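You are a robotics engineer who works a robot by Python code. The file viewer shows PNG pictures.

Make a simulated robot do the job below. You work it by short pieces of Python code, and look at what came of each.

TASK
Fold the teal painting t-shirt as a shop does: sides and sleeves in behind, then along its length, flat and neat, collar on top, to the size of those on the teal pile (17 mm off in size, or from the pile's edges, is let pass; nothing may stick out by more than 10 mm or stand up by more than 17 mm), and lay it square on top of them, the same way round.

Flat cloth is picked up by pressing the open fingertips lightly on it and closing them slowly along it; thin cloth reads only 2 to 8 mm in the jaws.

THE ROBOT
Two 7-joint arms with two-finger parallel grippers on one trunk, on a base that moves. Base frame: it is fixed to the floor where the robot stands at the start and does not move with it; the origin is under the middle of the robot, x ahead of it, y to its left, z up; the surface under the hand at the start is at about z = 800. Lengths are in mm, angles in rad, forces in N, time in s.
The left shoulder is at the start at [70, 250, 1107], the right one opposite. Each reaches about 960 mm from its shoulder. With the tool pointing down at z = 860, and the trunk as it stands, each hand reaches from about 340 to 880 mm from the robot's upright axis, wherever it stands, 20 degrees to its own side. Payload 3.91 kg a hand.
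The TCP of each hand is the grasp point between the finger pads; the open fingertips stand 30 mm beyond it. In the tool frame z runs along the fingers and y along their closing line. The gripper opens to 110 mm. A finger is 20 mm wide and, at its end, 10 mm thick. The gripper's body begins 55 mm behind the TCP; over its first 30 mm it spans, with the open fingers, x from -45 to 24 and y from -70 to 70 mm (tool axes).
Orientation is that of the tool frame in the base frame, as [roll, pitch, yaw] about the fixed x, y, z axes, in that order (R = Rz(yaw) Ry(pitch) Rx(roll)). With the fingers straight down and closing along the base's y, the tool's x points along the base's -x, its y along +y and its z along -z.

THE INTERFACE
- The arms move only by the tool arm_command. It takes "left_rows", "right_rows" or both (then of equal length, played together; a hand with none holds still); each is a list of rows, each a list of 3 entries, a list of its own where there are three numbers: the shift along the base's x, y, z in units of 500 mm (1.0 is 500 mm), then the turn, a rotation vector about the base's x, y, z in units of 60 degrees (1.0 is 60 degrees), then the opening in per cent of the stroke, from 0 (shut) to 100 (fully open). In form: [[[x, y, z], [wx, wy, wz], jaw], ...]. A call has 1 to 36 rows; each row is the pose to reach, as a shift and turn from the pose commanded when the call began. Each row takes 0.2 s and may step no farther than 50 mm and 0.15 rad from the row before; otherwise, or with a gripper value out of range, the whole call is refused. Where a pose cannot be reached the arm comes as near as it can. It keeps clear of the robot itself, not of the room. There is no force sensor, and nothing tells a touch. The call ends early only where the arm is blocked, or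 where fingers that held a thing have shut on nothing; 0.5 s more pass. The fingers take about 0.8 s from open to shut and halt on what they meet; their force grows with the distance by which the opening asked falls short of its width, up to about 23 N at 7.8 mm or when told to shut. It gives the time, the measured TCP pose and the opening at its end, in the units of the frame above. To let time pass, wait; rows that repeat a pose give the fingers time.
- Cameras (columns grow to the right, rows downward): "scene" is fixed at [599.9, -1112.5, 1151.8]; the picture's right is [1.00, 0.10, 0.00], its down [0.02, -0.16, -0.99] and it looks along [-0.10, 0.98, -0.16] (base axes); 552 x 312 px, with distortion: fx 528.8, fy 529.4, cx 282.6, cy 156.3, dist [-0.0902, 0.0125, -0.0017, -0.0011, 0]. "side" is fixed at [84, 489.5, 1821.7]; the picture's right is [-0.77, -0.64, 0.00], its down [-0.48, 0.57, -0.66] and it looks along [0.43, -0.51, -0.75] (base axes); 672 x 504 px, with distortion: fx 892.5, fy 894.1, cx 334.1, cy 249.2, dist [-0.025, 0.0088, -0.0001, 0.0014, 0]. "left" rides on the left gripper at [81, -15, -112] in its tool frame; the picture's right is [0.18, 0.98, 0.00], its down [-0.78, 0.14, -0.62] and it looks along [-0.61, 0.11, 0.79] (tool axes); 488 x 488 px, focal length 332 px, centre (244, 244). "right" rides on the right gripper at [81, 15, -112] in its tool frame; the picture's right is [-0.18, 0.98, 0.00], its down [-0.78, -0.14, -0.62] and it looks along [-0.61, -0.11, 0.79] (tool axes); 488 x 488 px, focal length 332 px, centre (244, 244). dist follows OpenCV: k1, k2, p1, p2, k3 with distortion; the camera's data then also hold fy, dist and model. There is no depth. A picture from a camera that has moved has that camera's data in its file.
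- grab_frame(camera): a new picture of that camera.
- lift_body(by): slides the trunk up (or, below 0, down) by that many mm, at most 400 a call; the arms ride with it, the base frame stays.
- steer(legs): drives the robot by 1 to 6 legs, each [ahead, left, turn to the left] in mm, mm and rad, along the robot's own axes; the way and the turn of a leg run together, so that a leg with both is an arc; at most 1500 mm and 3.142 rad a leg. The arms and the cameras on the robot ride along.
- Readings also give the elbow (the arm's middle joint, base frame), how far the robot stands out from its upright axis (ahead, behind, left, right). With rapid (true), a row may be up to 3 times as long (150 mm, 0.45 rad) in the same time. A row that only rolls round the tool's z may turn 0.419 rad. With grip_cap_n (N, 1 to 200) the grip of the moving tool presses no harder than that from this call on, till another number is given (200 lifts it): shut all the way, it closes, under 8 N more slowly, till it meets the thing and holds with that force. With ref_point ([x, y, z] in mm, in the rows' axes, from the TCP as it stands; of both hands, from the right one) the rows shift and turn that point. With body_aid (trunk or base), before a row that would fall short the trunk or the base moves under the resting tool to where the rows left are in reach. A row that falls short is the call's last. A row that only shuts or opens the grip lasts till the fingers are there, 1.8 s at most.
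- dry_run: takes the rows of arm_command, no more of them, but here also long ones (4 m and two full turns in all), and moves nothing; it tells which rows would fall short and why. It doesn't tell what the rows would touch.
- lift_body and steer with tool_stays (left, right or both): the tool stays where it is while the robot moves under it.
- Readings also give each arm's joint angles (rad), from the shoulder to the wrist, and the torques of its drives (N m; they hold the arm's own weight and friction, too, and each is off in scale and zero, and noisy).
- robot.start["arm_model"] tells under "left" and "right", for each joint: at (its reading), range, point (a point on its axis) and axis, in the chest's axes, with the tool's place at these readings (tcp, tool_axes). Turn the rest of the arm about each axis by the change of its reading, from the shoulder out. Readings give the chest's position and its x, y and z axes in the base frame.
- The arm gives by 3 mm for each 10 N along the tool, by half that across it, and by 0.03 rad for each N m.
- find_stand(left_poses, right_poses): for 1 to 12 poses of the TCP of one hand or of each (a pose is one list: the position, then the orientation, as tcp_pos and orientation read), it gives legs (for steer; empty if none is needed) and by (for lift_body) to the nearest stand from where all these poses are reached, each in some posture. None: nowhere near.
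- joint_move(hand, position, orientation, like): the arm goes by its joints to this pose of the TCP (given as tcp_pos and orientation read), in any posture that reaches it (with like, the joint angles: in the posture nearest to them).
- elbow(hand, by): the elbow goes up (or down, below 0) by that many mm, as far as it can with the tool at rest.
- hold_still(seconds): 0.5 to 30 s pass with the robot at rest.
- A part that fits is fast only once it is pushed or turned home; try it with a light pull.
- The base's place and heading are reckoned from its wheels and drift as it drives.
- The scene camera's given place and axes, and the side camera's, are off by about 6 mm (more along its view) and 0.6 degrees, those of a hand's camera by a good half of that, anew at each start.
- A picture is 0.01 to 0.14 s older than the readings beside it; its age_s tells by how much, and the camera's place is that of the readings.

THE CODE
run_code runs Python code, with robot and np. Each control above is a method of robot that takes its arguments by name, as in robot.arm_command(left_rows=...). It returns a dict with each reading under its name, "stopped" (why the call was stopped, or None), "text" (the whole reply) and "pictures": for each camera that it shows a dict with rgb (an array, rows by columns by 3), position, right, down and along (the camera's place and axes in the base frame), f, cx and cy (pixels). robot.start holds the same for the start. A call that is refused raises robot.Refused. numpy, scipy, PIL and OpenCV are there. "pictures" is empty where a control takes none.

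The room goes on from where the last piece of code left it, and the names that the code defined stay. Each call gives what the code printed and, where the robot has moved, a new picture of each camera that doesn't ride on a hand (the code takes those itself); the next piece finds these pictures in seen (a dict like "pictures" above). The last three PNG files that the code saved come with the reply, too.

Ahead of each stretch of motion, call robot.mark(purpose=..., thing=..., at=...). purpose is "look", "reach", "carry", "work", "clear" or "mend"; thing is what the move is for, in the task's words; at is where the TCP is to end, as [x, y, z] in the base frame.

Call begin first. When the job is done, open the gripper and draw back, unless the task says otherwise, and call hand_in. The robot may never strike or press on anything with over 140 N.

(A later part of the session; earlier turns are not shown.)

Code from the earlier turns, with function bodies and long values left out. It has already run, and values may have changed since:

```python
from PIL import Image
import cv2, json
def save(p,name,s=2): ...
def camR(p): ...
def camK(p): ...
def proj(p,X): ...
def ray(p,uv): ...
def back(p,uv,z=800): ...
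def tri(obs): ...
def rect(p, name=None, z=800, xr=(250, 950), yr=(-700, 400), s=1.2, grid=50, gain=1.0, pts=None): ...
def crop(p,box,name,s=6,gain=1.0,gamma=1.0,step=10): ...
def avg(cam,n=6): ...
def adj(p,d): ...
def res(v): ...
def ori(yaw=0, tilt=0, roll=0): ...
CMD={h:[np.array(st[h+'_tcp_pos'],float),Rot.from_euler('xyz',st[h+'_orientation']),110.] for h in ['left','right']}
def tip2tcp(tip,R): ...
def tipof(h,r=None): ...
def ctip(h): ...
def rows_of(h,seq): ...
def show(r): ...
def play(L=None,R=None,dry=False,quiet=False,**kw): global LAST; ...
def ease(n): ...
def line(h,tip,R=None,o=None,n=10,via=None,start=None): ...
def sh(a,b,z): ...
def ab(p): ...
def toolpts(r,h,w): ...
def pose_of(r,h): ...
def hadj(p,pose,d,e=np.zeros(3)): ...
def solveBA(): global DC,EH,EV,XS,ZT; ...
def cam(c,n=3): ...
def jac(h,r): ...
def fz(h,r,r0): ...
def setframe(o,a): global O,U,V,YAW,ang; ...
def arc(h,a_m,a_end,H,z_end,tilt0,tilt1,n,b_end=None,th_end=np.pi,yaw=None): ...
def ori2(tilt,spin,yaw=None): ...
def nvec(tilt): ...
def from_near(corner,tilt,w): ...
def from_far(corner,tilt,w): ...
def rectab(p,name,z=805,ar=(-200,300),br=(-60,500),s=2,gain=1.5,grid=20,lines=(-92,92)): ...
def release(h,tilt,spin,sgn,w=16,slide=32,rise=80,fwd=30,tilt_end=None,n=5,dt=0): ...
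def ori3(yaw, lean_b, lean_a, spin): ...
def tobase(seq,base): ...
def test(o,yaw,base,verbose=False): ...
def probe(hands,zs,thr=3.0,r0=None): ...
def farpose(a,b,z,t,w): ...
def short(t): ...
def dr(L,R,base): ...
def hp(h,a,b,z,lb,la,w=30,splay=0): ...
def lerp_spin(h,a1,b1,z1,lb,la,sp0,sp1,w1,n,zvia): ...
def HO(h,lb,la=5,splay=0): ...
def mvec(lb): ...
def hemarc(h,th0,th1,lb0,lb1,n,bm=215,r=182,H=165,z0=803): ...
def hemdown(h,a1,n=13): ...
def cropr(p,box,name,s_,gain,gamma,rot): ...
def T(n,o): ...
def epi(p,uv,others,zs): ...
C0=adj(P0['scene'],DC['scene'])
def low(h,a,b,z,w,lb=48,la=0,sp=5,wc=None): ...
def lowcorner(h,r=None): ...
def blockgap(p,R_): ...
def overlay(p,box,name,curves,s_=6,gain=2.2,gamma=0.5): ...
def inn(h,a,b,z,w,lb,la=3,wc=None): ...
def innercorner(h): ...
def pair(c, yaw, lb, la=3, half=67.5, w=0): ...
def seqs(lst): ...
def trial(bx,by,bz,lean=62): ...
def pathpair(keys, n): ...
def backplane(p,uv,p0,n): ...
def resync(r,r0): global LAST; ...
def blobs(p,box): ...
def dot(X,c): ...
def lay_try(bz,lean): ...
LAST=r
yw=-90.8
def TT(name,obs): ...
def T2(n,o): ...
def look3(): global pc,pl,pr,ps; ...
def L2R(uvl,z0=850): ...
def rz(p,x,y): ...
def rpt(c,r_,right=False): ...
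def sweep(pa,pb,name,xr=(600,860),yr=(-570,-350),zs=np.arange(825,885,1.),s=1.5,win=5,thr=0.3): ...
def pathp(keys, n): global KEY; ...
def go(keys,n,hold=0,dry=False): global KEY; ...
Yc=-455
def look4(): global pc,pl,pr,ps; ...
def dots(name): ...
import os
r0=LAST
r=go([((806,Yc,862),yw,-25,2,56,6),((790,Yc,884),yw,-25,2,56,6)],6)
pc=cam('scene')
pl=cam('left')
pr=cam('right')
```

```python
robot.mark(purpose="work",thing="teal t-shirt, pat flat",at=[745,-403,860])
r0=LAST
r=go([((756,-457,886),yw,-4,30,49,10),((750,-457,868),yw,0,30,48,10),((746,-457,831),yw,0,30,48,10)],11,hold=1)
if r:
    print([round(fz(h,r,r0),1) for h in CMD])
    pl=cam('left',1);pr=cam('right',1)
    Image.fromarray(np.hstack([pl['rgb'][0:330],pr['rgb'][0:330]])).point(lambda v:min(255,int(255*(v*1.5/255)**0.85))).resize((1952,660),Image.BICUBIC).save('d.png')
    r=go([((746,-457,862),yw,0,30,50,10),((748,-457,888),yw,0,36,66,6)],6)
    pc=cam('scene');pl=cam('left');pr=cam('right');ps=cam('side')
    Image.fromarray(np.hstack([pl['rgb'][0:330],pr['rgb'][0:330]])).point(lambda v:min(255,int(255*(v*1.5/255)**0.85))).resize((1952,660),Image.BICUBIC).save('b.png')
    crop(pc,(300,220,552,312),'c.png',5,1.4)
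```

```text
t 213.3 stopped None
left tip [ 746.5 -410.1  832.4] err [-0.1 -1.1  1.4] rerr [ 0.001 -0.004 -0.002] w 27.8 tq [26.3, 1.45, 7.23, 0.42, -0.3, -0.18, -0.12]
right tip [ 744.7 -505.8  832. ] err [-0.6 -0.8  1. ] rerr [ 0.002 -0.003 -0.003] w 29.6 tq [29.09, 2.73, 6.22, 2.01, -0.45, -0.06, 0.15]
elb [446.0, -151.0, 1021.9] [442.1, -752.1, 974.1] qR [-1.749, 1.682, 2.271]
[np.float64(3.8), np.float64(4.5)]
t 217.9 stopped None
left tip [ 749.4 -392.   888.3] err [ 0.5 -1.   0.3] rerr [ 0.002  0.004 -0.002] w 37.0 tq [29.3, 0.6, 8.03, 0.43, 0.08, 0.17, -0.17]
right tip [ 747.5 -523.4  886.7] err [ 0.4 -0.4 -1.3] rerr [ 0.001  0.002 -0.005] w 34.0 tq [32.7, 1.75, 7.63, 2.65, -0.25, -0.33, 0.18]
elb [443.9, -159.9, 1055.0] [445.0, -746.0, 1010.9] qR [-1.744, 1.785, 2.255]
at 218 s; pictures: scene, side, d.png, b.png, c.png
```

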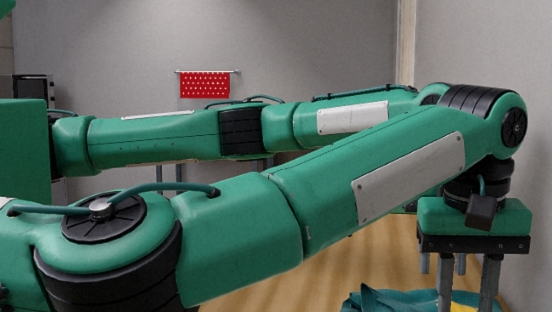

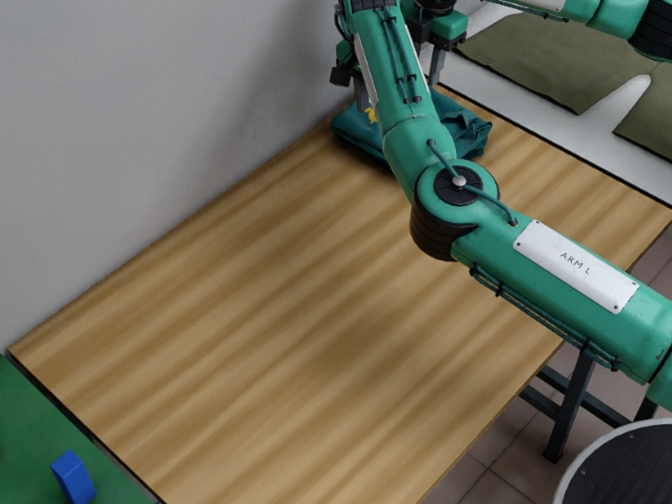

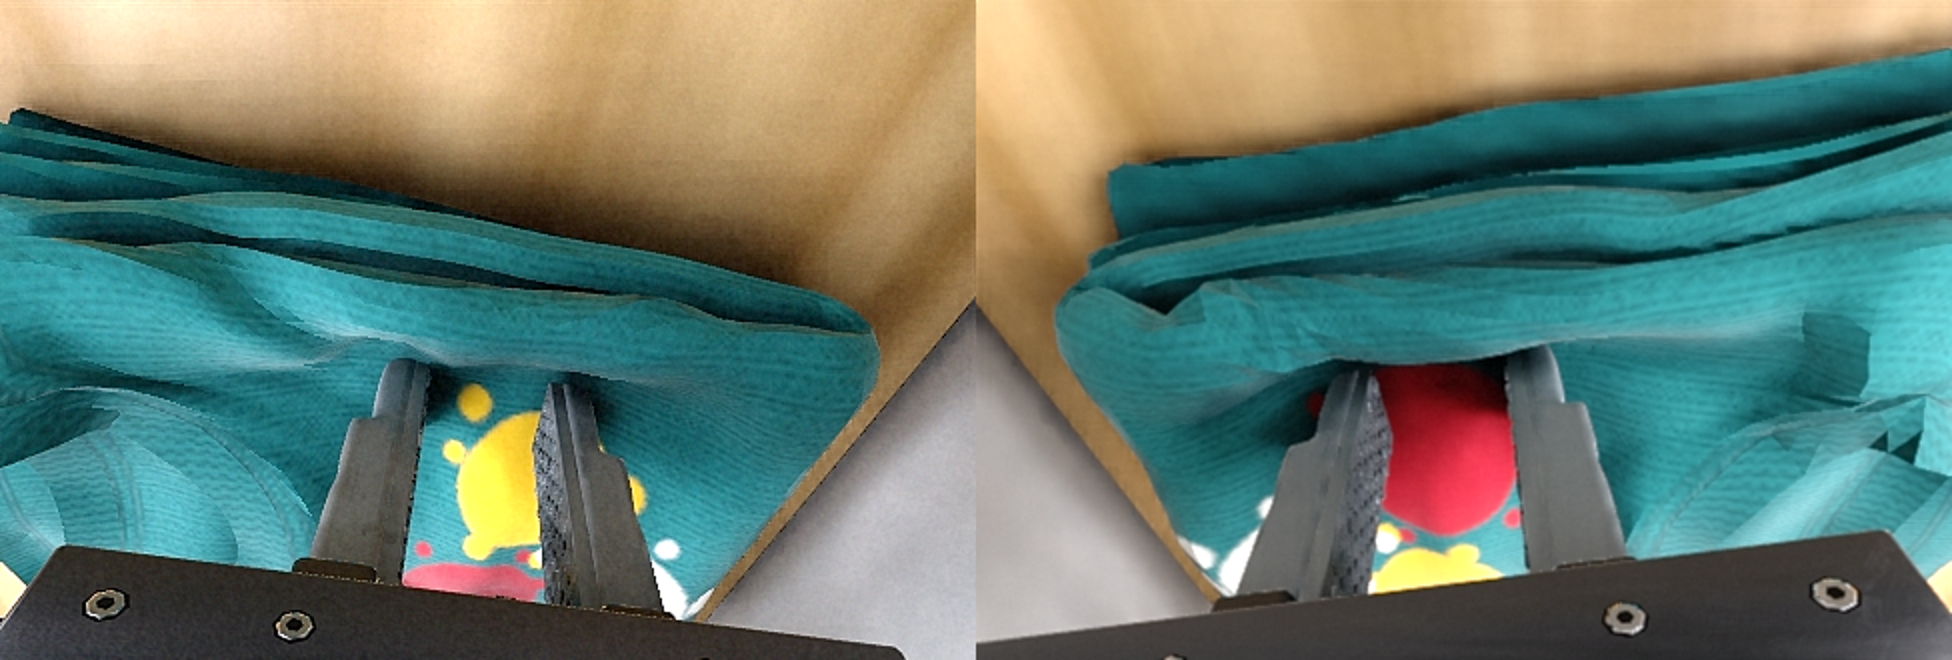

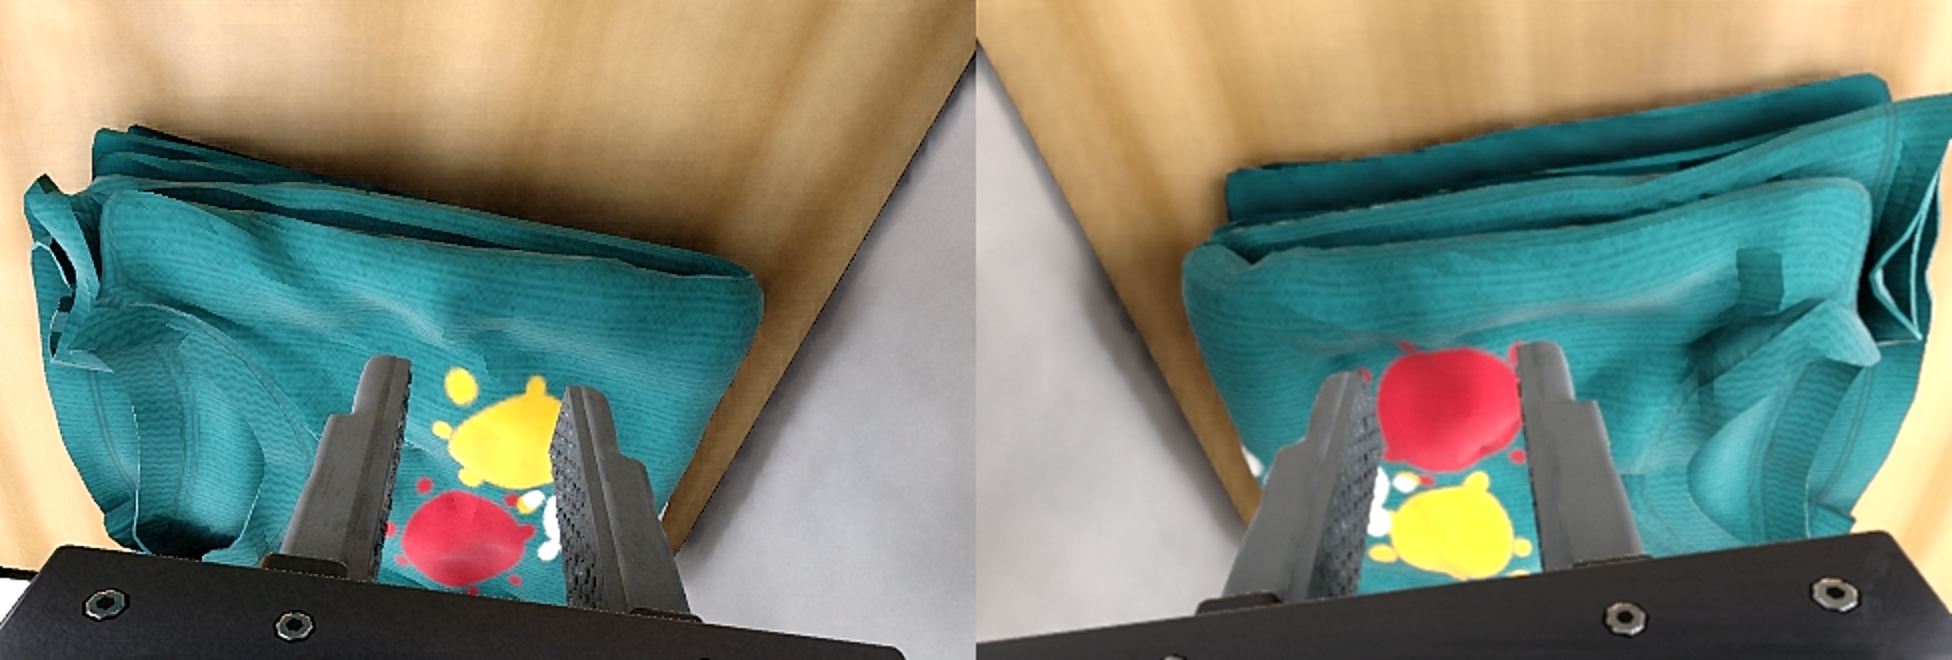

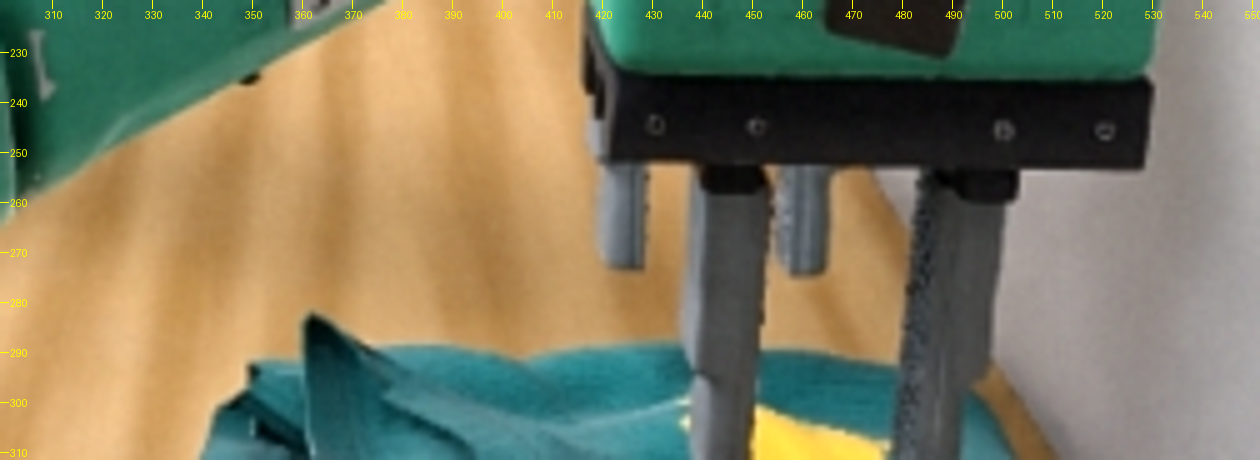

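```python
def both(z,name,xr=(590,860),yr=(-580,-340),s=4,g=(1.7,1.55)):
    global RB
    ims=[]
    for p,gg in zip((pl,pr),g):
        rect(p,'/tmp/t.png',z=z,xr=xr,yr=yr,s=s,grid=20,gain=gg);ims.append(Image.open('/tmp/t.png').copy())
    W=Image.new('RGB',(ims[0].width*2,ims[0].height));W.paste(ims[0],(0,0));W.paste(ims[1],(ims[0].width,0));W.save(name);RB=(z,xr,yr,s,ims[0].width)
def TR(n,a,b):
    z,xr,yr,s,w=RB
    ua=proj(pl,np.array([xr[1]-a[1]/s,yr[1]-a[0]/s,z]));ub=proj(pr,np.array([xr[1]-b[1]/s,yr[1]-(b[0]-w)/s,z]))
    return T2(n,[(pl,ua),(pr,ub)])
both(846,'a.png')
def sil(p,u0,u1,y,step=8,row0=240):
    out=[]
    a=p['rgb'].astype(float)
    for u in range(u0,u1,step):
        col=a[row0:,u];m=(col[:,1]>col[:,0]*1.5)&(col[:,2]>col[:,0]*1.5)&(col[:,2]>0.85*col[:,1])
        if m.any():
            v=row0+np.argmax(m)-0.5;X=backplane(p,(u,v),[0,y,0],np.array([0,1.,0]));out.append((int(X[0]),round(X[2],1)))
    return out
print(sil(pc,344,505,-405,row0=275))
print('pile at start',sil(C0,364,505,-400,row0=275))
```

```text
[(622, np.float64(837.2)), (632, np.float64(851.1)), (644, np.float64(851.5)), (654, np.float64(859.3)), (666, np.float64(855.2)), (677, np.float64(857.0)), (688, np.float64(855.8)), (699, np.float64(854.7)), (710, np.float64(855.0)), (721, np.float64(856.8)), (732, np.float64(858.6)), (743, np.float64(860.3)), (776, np.float64(858.2)), (787, np.float64(857.0)), (798, np.float64(855.7)), (832, np.float64(844.6))]
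pile at start [(649, np.float64(876.3)), (660, np.float64(876.6)), (671, np.float64(877.0)), (682, np.float64(877.3)), (693, np.float64(877.6)), (704, np.float64(877.9)), (715, np.float64(878.2)), (726, np.float64(878.5)), (739, np.float64(838.7)), (750, np.float64(839.0)), (762, np.float64(837.8)), (773, np.float64(838.1)), (784, np.float64(838.3)), (795, np.float64(837.1)), (806, np.float64(837.3)), (817, np.float64(836.1)), (829, np.float64(834.8)), (840, np.float64(830.5))]
at 218 s; pictures: t.png, a.png
```

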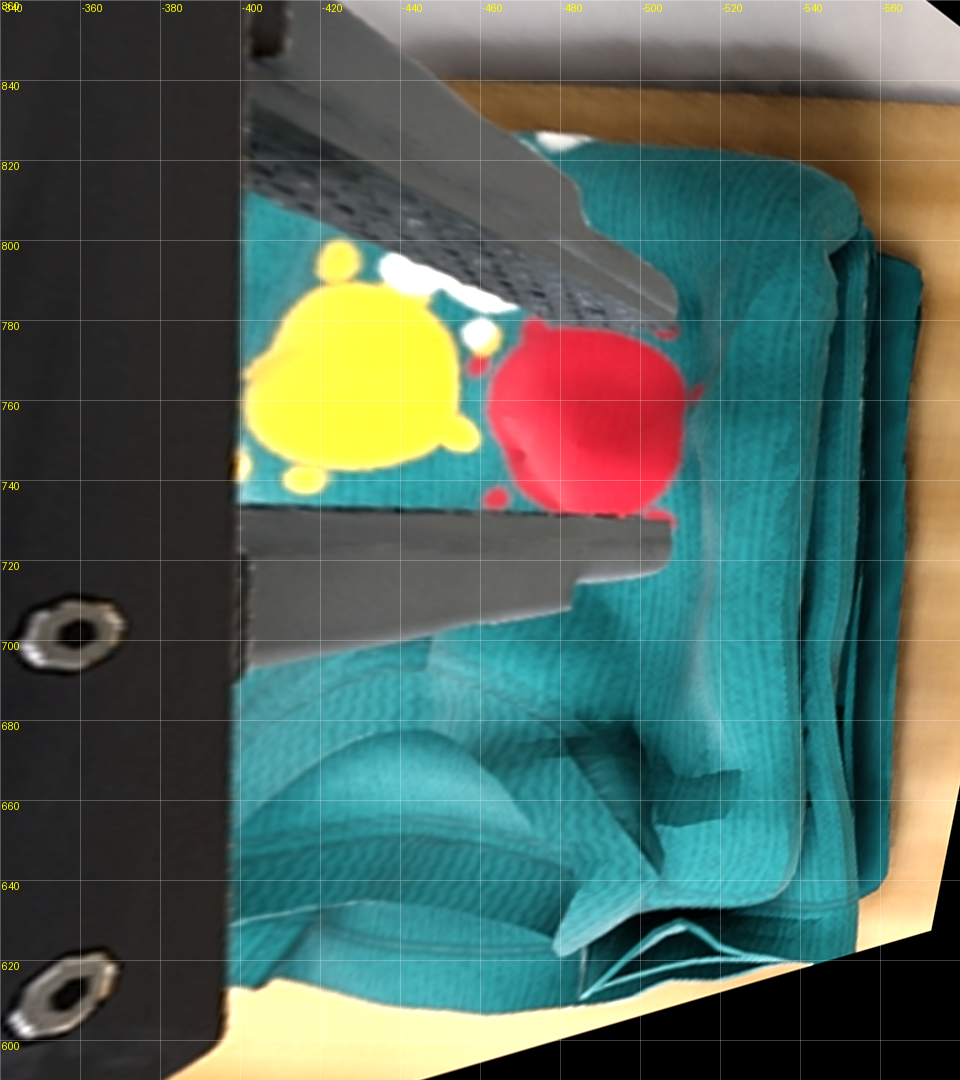

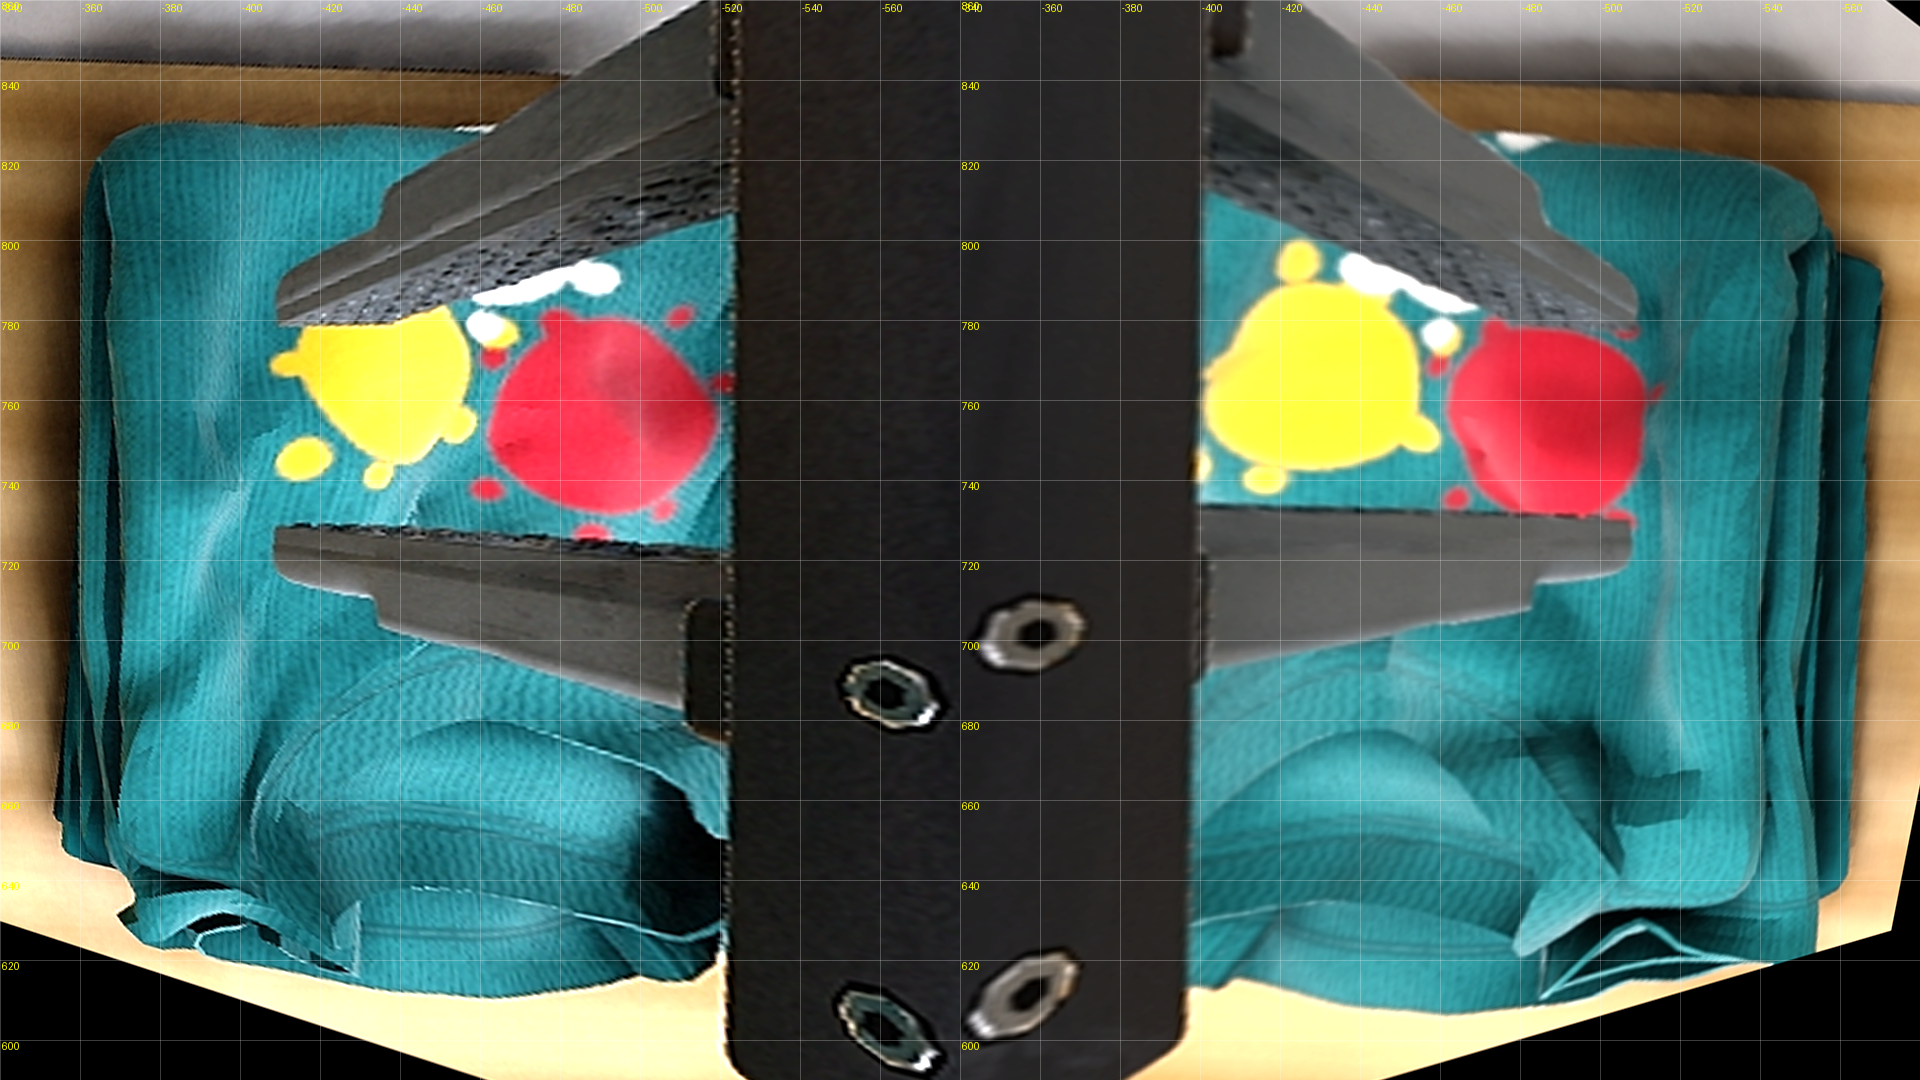

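```python
robot.mark(purpose="reach",thing="hem of the teal t-shirt",at=[575,-380,880])
r=go([((660,-459,905),yw,-4,18,72,4),((600,-460,888),yw,-8,5,78,2),((584,-460,852),yw,-8,2,80,2)],13)
if r:
    pc=cam('scene');pl=cam('left');pr=cam('right');ps=cam('side')
    Image.fromarray(np.hstack([pl['rgb'][0:330,130:488],pr['rgb'][0:330,0:358]])).point(lambda v:min(255,int(255*(v*1.5/255)**0.85))).resize((1933,891),Image.BICUBIC).save('b.png')
    crop(pc,(300,220,552,312),'c.png',5,1.4)
    both(838,'a.png',xr=(570,850));os.remove('/tmp/t.png')
```

```text
t 221.0 stopped None
left tip [ 584.6 -380.9  851.2] err [-0.6 -0.9 -0.8] rerr [ 0.005  0.    -0.002] w 0.0 tq [24.81, 1.25, 11.3, -0.67, -0.09, 0.03, -0.12]
right tip [ 582.3 -540.6  851.4] err [-0.5 -0.6 -0.6] rerr [ 0.001 -0.002 -0.007] w 0.0 tq [25.84, 2.2, 10.14, -0.19, -0.4, -0.33, 0.1]
elb [417.8, -28.1, 1044.1] [397.0, -872.9, 977.0] qR [-1.745, 1.745, 2.754]
at 221 s; pictures: scene, side, b.png, c.png, a.png
```

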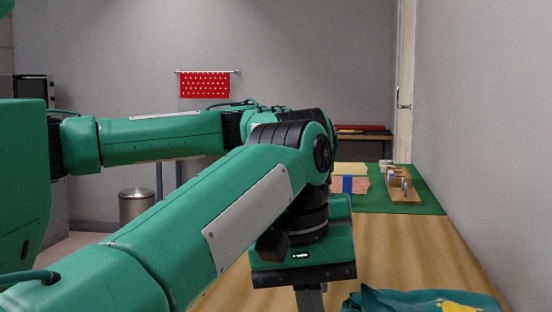

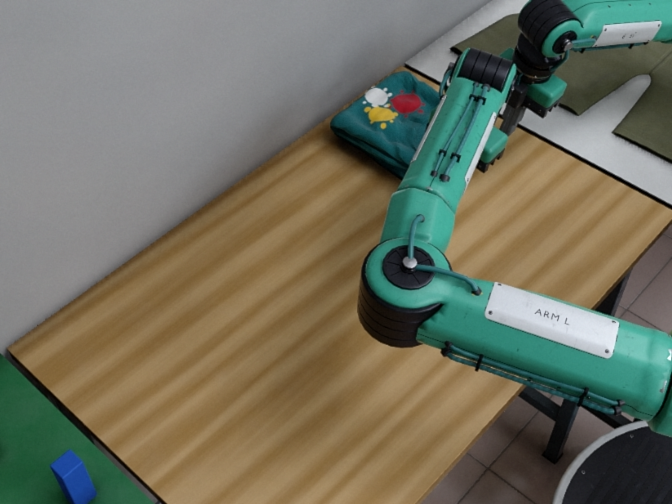

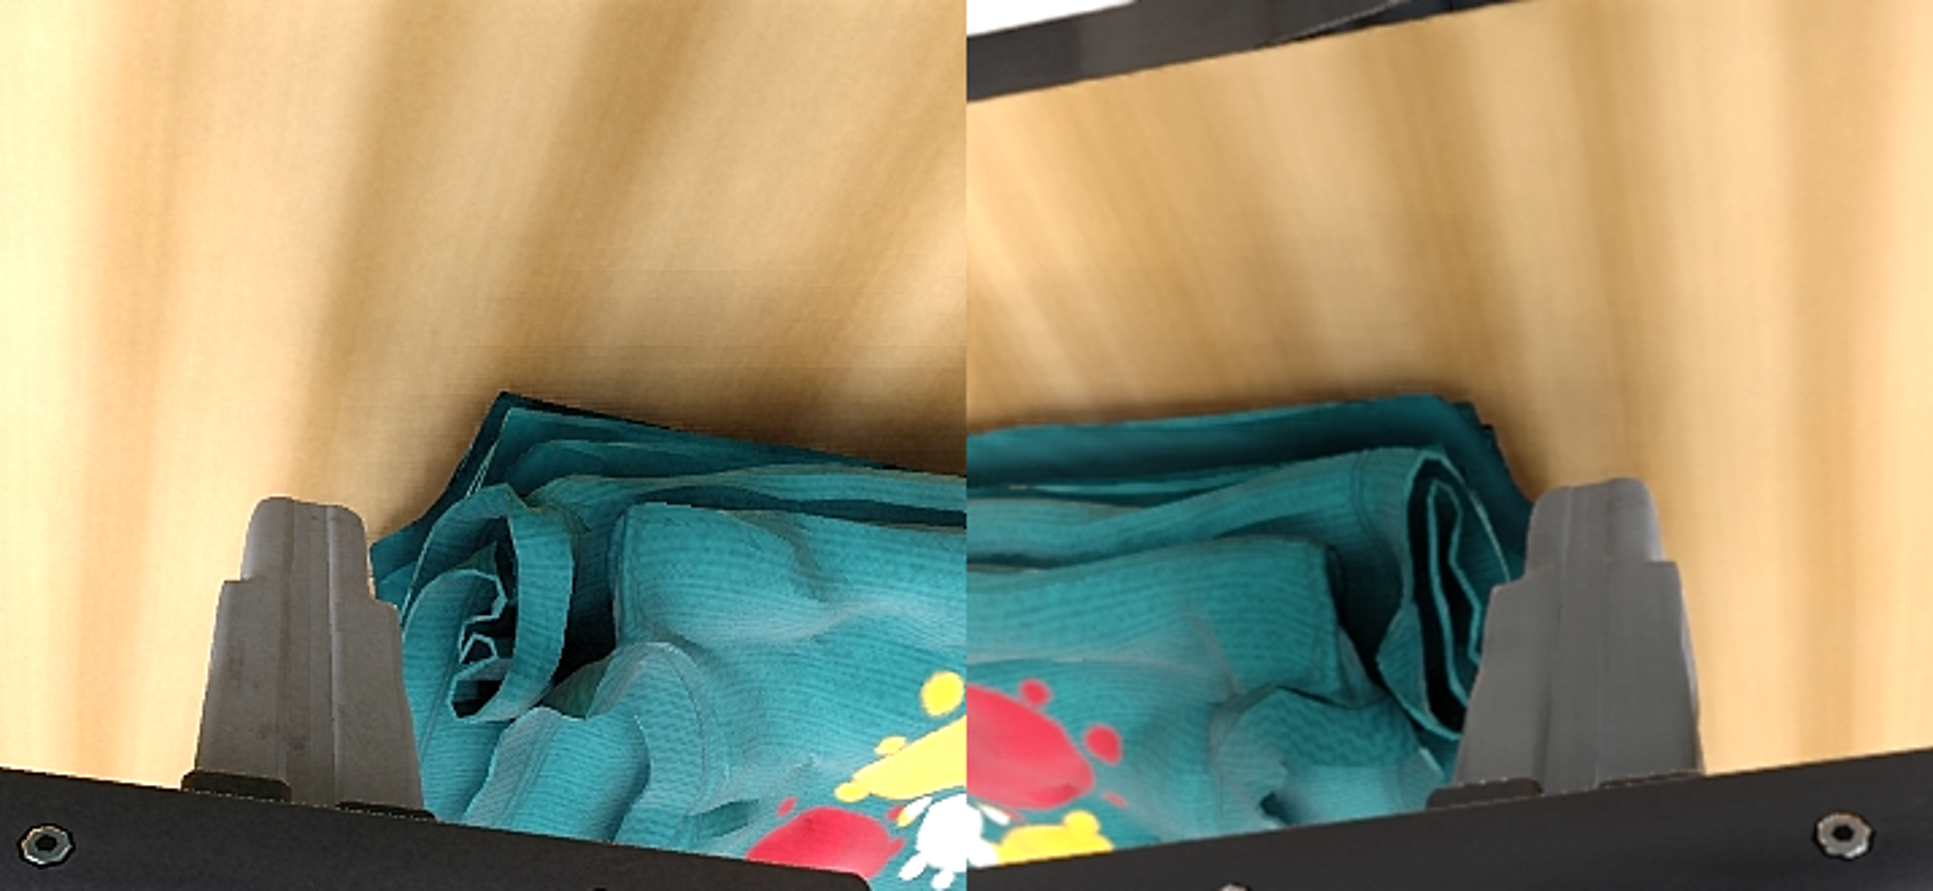

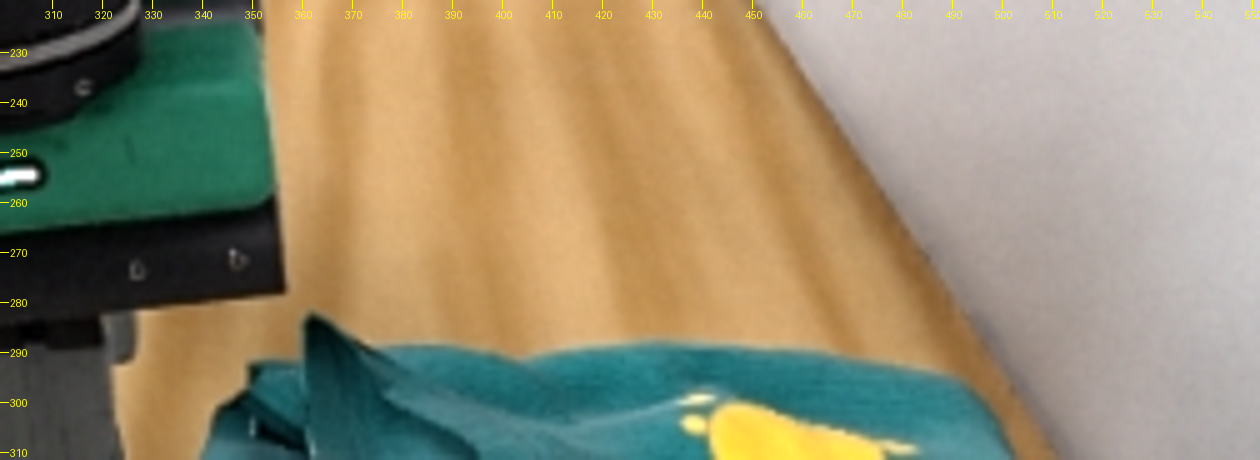

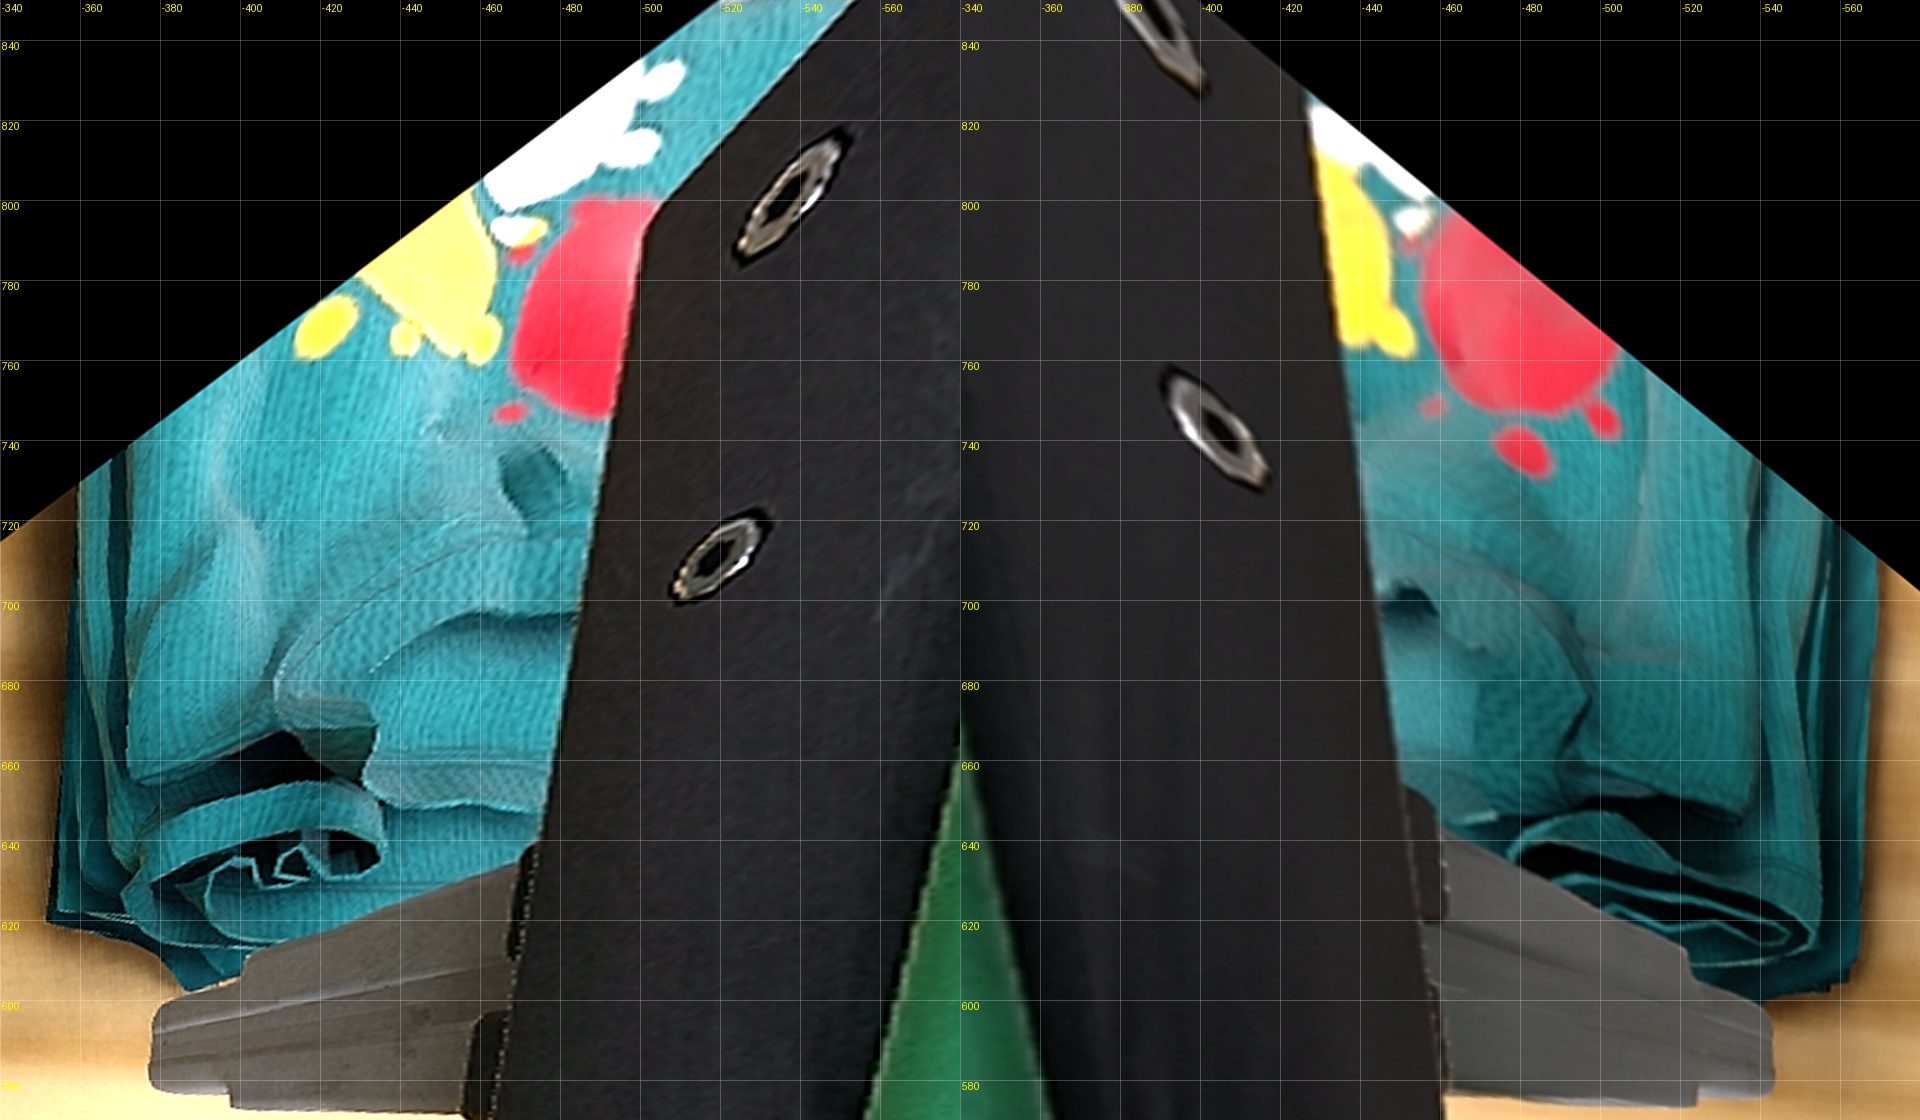

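```python
def mv(keysL,keysR,n,hold=0,dry=False):
    # keys: (tip,lb,la,w); la>0 leans the wrist outward
    from scipy.interpolate import PchipInterpolator
    global KH
    out={}
    Ks={h:np.array([list(k[0])+list(k[1:]) for k in [KH[h]]+ks],float) for h,ks in (('left',keysL),('right',keysR)) if ks}
    for h,K in Ks.items():
        d=np.linalg.norm(np.diff(K[:,:3],axis=0),axis=1)+2*np.abs(np.diff(K[:,3]))+2*np.abs(np.diff(K[:,4]))+0.5*np.abs(np.diff(K[:,5]))+1e-3
        s=np.r_[0,np.cumsum(d)];s/=s[-1];Q=PchipInterpolator(s,K)(np.minimum(ease(n),1))
        S=[(q[:3],ori3(yw,q[3],-q[4] if h=='left' else q[4],0 if h=='left' else -179.9),max(q[5],0)) for q in Q];out[h]=S+[S[-1]]*hold
    rr=robot.dry_run(**{h+'_rows':rows_of(h,S) for h,S in out.items()})
    if dry or 'every row is in reach' not in rr['text']:
        print('NOT MOVED',rr['text']);return None
    r=play(out.get('left'),out.get('right'))
    for h,ks in (('left',keysL),('right',keysR)):
        if ks:KH[h]=ks[-1]
    print('elb',r['left_elbow'],r['right_elbow'],'qR',r['right_joint angles'][4:]);return r
KH={h:(ctip(h),-8,2,0) for h in CMD}
def look5(z=838,n=2):
    global pc,pl,pr,ps
    pc=cam('scene',n);pl=cam('left',n);pr=cam('right',n);ps=cam('side',n)
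    Image.fromarray(np.hstack([pl['rgb'][60:330,130:488],pr['rgb'][60:330,0:358]])).point(lambda v:min(255,int(255*(v*1.5/255)**0.85))).resize((1933,729),Image.BICUBIC).save('b.png')
    crop(pc,(300,250,552,312),'c.png',6,1.4)
    crop(ps,(300,40,510,200),'a.png',6,1.3)
REF=(pc,ps)
robot.mark(purpose="work",thing="hem of the teal t-shirt",at=[628,-385,860])
r=mv([((598,-385,832),-8,2,0),((608,-385,830),-8,2,0),((621,-385,830),-8,2,0)],[((592,-541,830),-8,2,0),((601,-541,827.5),-8,2,0),((614,-541,827.5),-8,2,0)],9)
look5()
```

```text
t 223.3 stopped None
left tip [ 620.3 -386.7  829.8] err [-0.7 -1.7 -0.2] rerr [ 0.002  0.002 -0.004] w 0.0 tq [25.33, 1.91, 11.05, -0.19, -0.24, 0.09, -0.13]
right tip [ 613.6 -542.   826.4] err [-0.4 -1.  -1.1] rerr [ 0.003  0.    -0.007] w 0.0 tq [26.92, 2.69, 10.32, 1.04, -0.54, -0.39, 0.22]
elb [424.9, -44.9, 1033.0] [401.0, -864.0, 967.1] qR [-1.789, 1.7, 2.679]
at 223 s; pictures: scene, side, b.png, c.png, a.png
```

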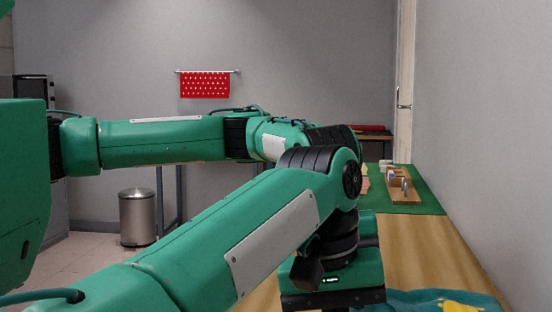

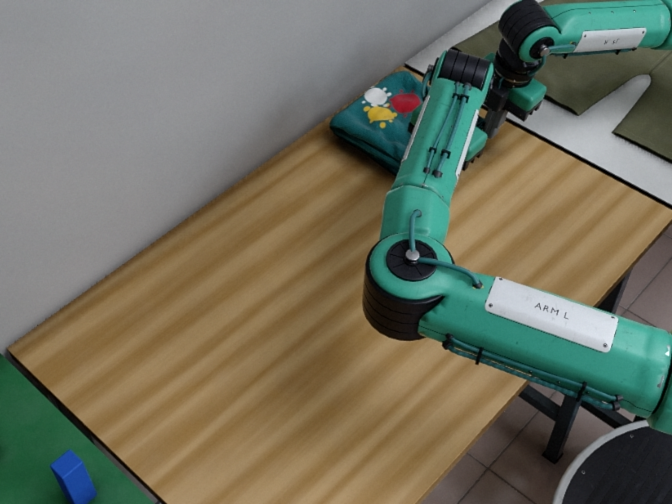

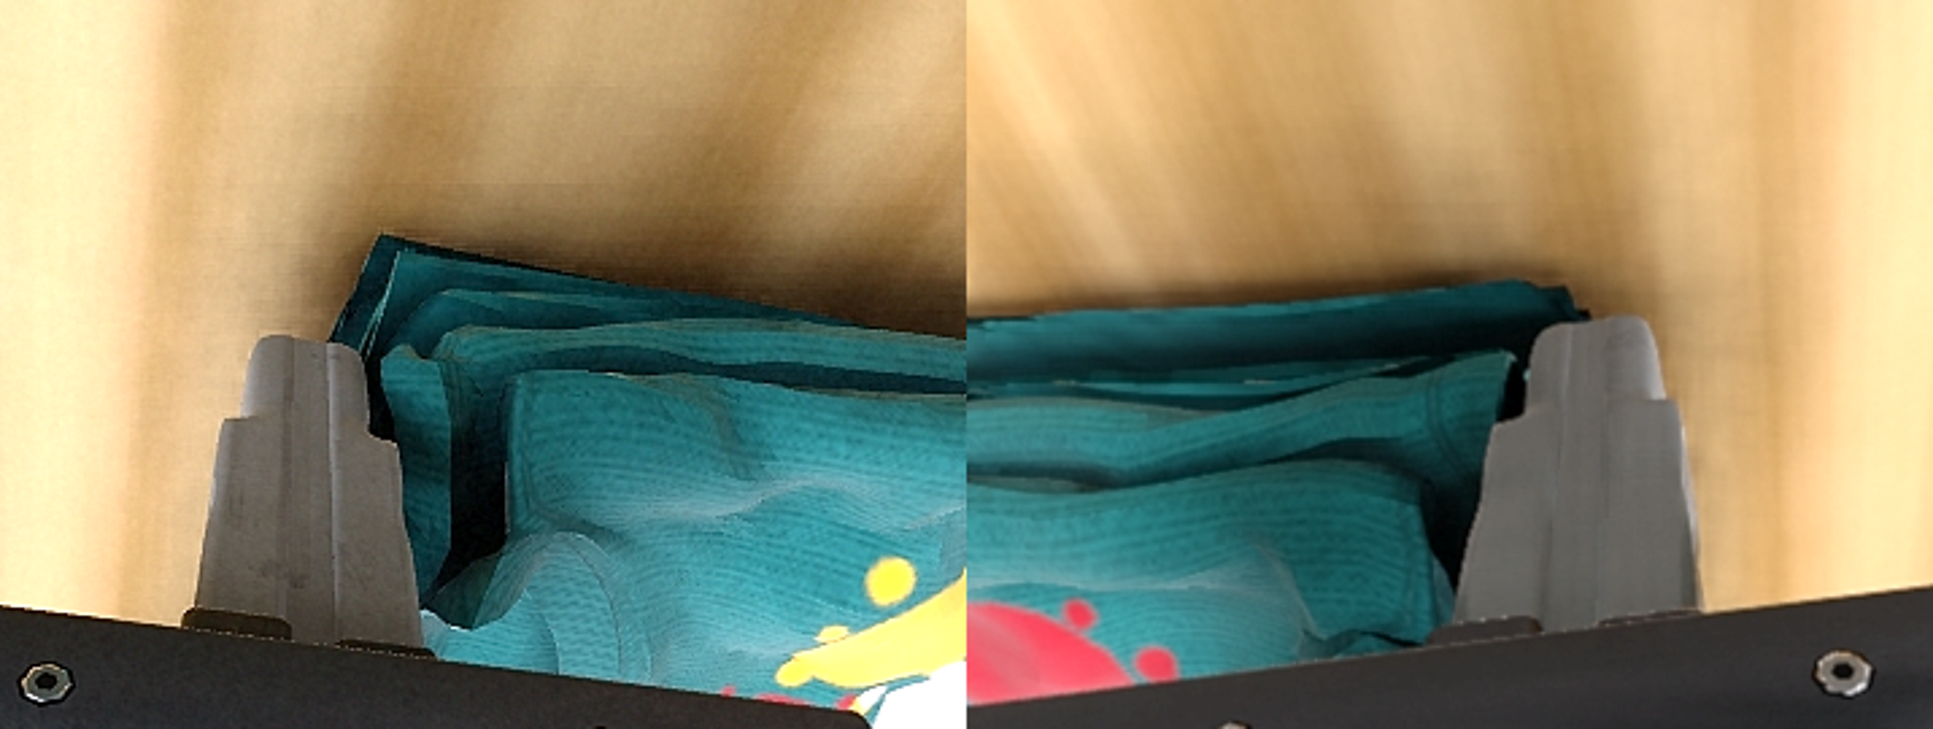

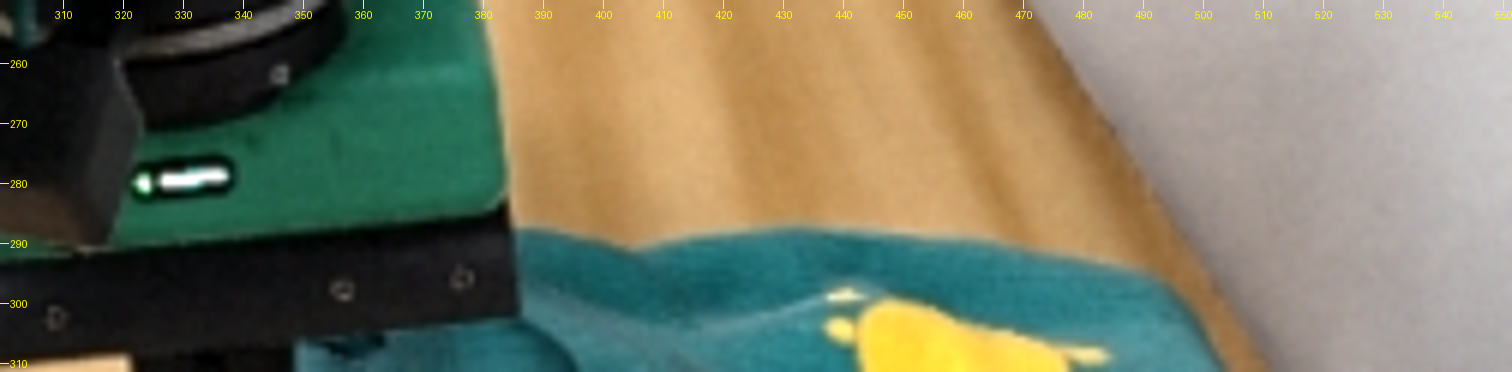

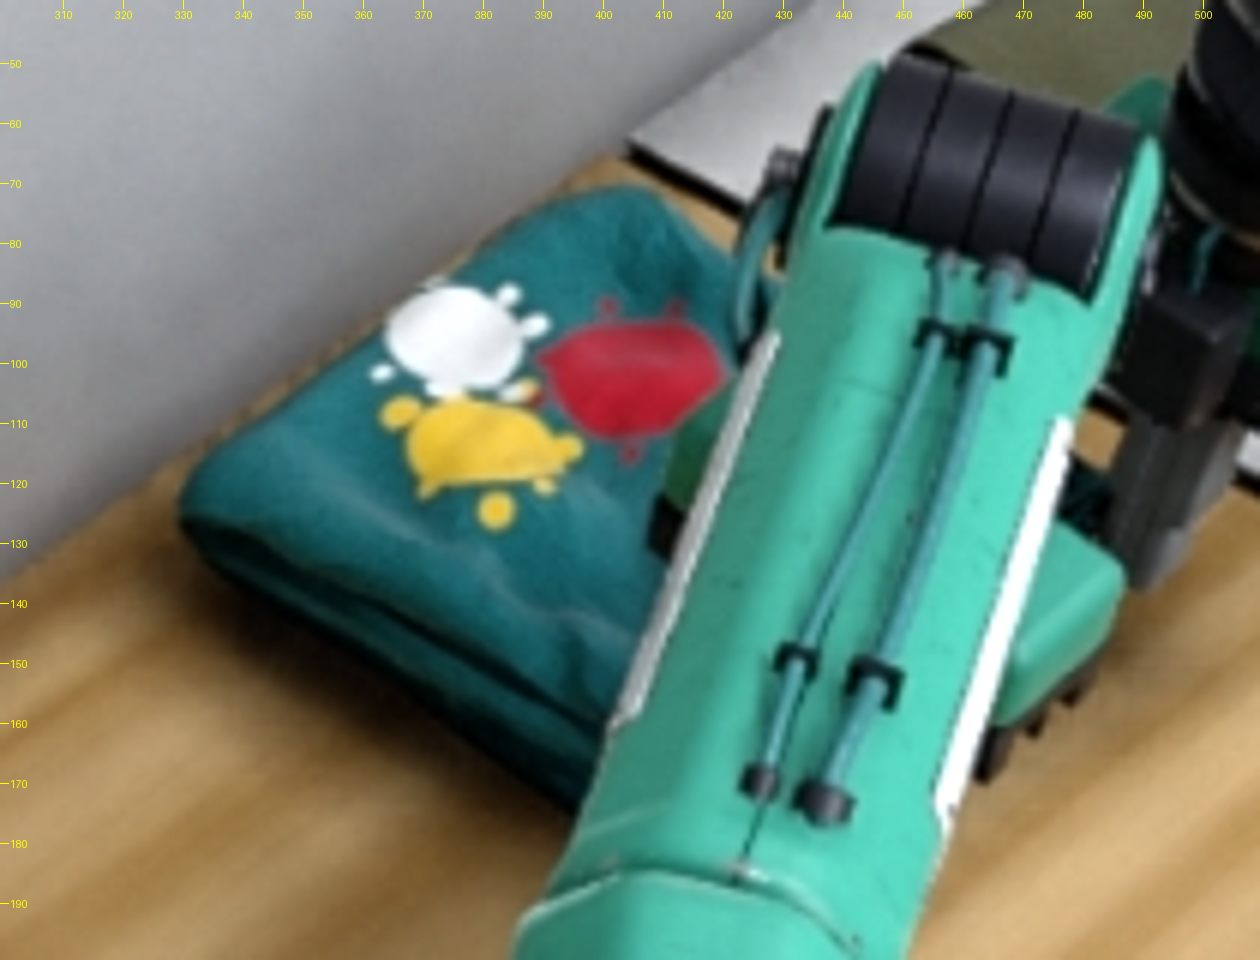

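```python
def shift(p0,p1,box):
    x0,y0,x1,y1=box;a=p0['rgb'][y0:y1,x0:x1].astype(np.float32).mean(2);b=p1['rgb'][y0-8:y1+8,x0-12:x1+12].astype(np.float32).mean(2)
    m=cv2.matchTemplate(cv2.resize(b,None,fx=4,fy=4,interpolation=cv2.INTER_CUBIC),cv2.resize(a,None,fx=4,fy=4,interpolation=cv2.INTER_CUBIC),cv2.TM_CCOEFF_NORMED);_,v,_,l=cv2.minMaxLoc(m);return (l[0]/4-12,l[1]/4-8,round(v,2))
print('print',shift(REF[1],ps,(362,85,410,128)))
r=mv([((631,-385,831),-8,2,0)],[((624,-541,828.5),-8,2,0)],4)
look5()
print('print',shift(REF[1],ps,(362,85,410,128)))
```

```text
print (-0.75, -0.5, 0.99)
t 224.5 stopped None
left tip [ 631.2 -386.2  830.5] err [ 0.2 -1.2 -0.5] rerr [ 0.004  0.002 -0.002] w 0.0 tq [25.18, 0.57, 10.26, -0.67, -0.16, 0.15, -0.21]
right tip [ 623.7 -542.1  828.2] err [-0.3 -1.1 -0.3] rerr [ 0.003  0.    -0.007] w 0.0 tq [27.88, 2.0, 10.46, 1.03, -0.52, -0.38, 0.19]
elb [427.2, -49.0, 1033.0] [403.0, -860.1, 967.9] qR [-1.791, 1.696, 2.656]
print (-1.5, -0.75, 0.98)
at 226 s; pictures: scene, side, b.png, c.png, a.png
```

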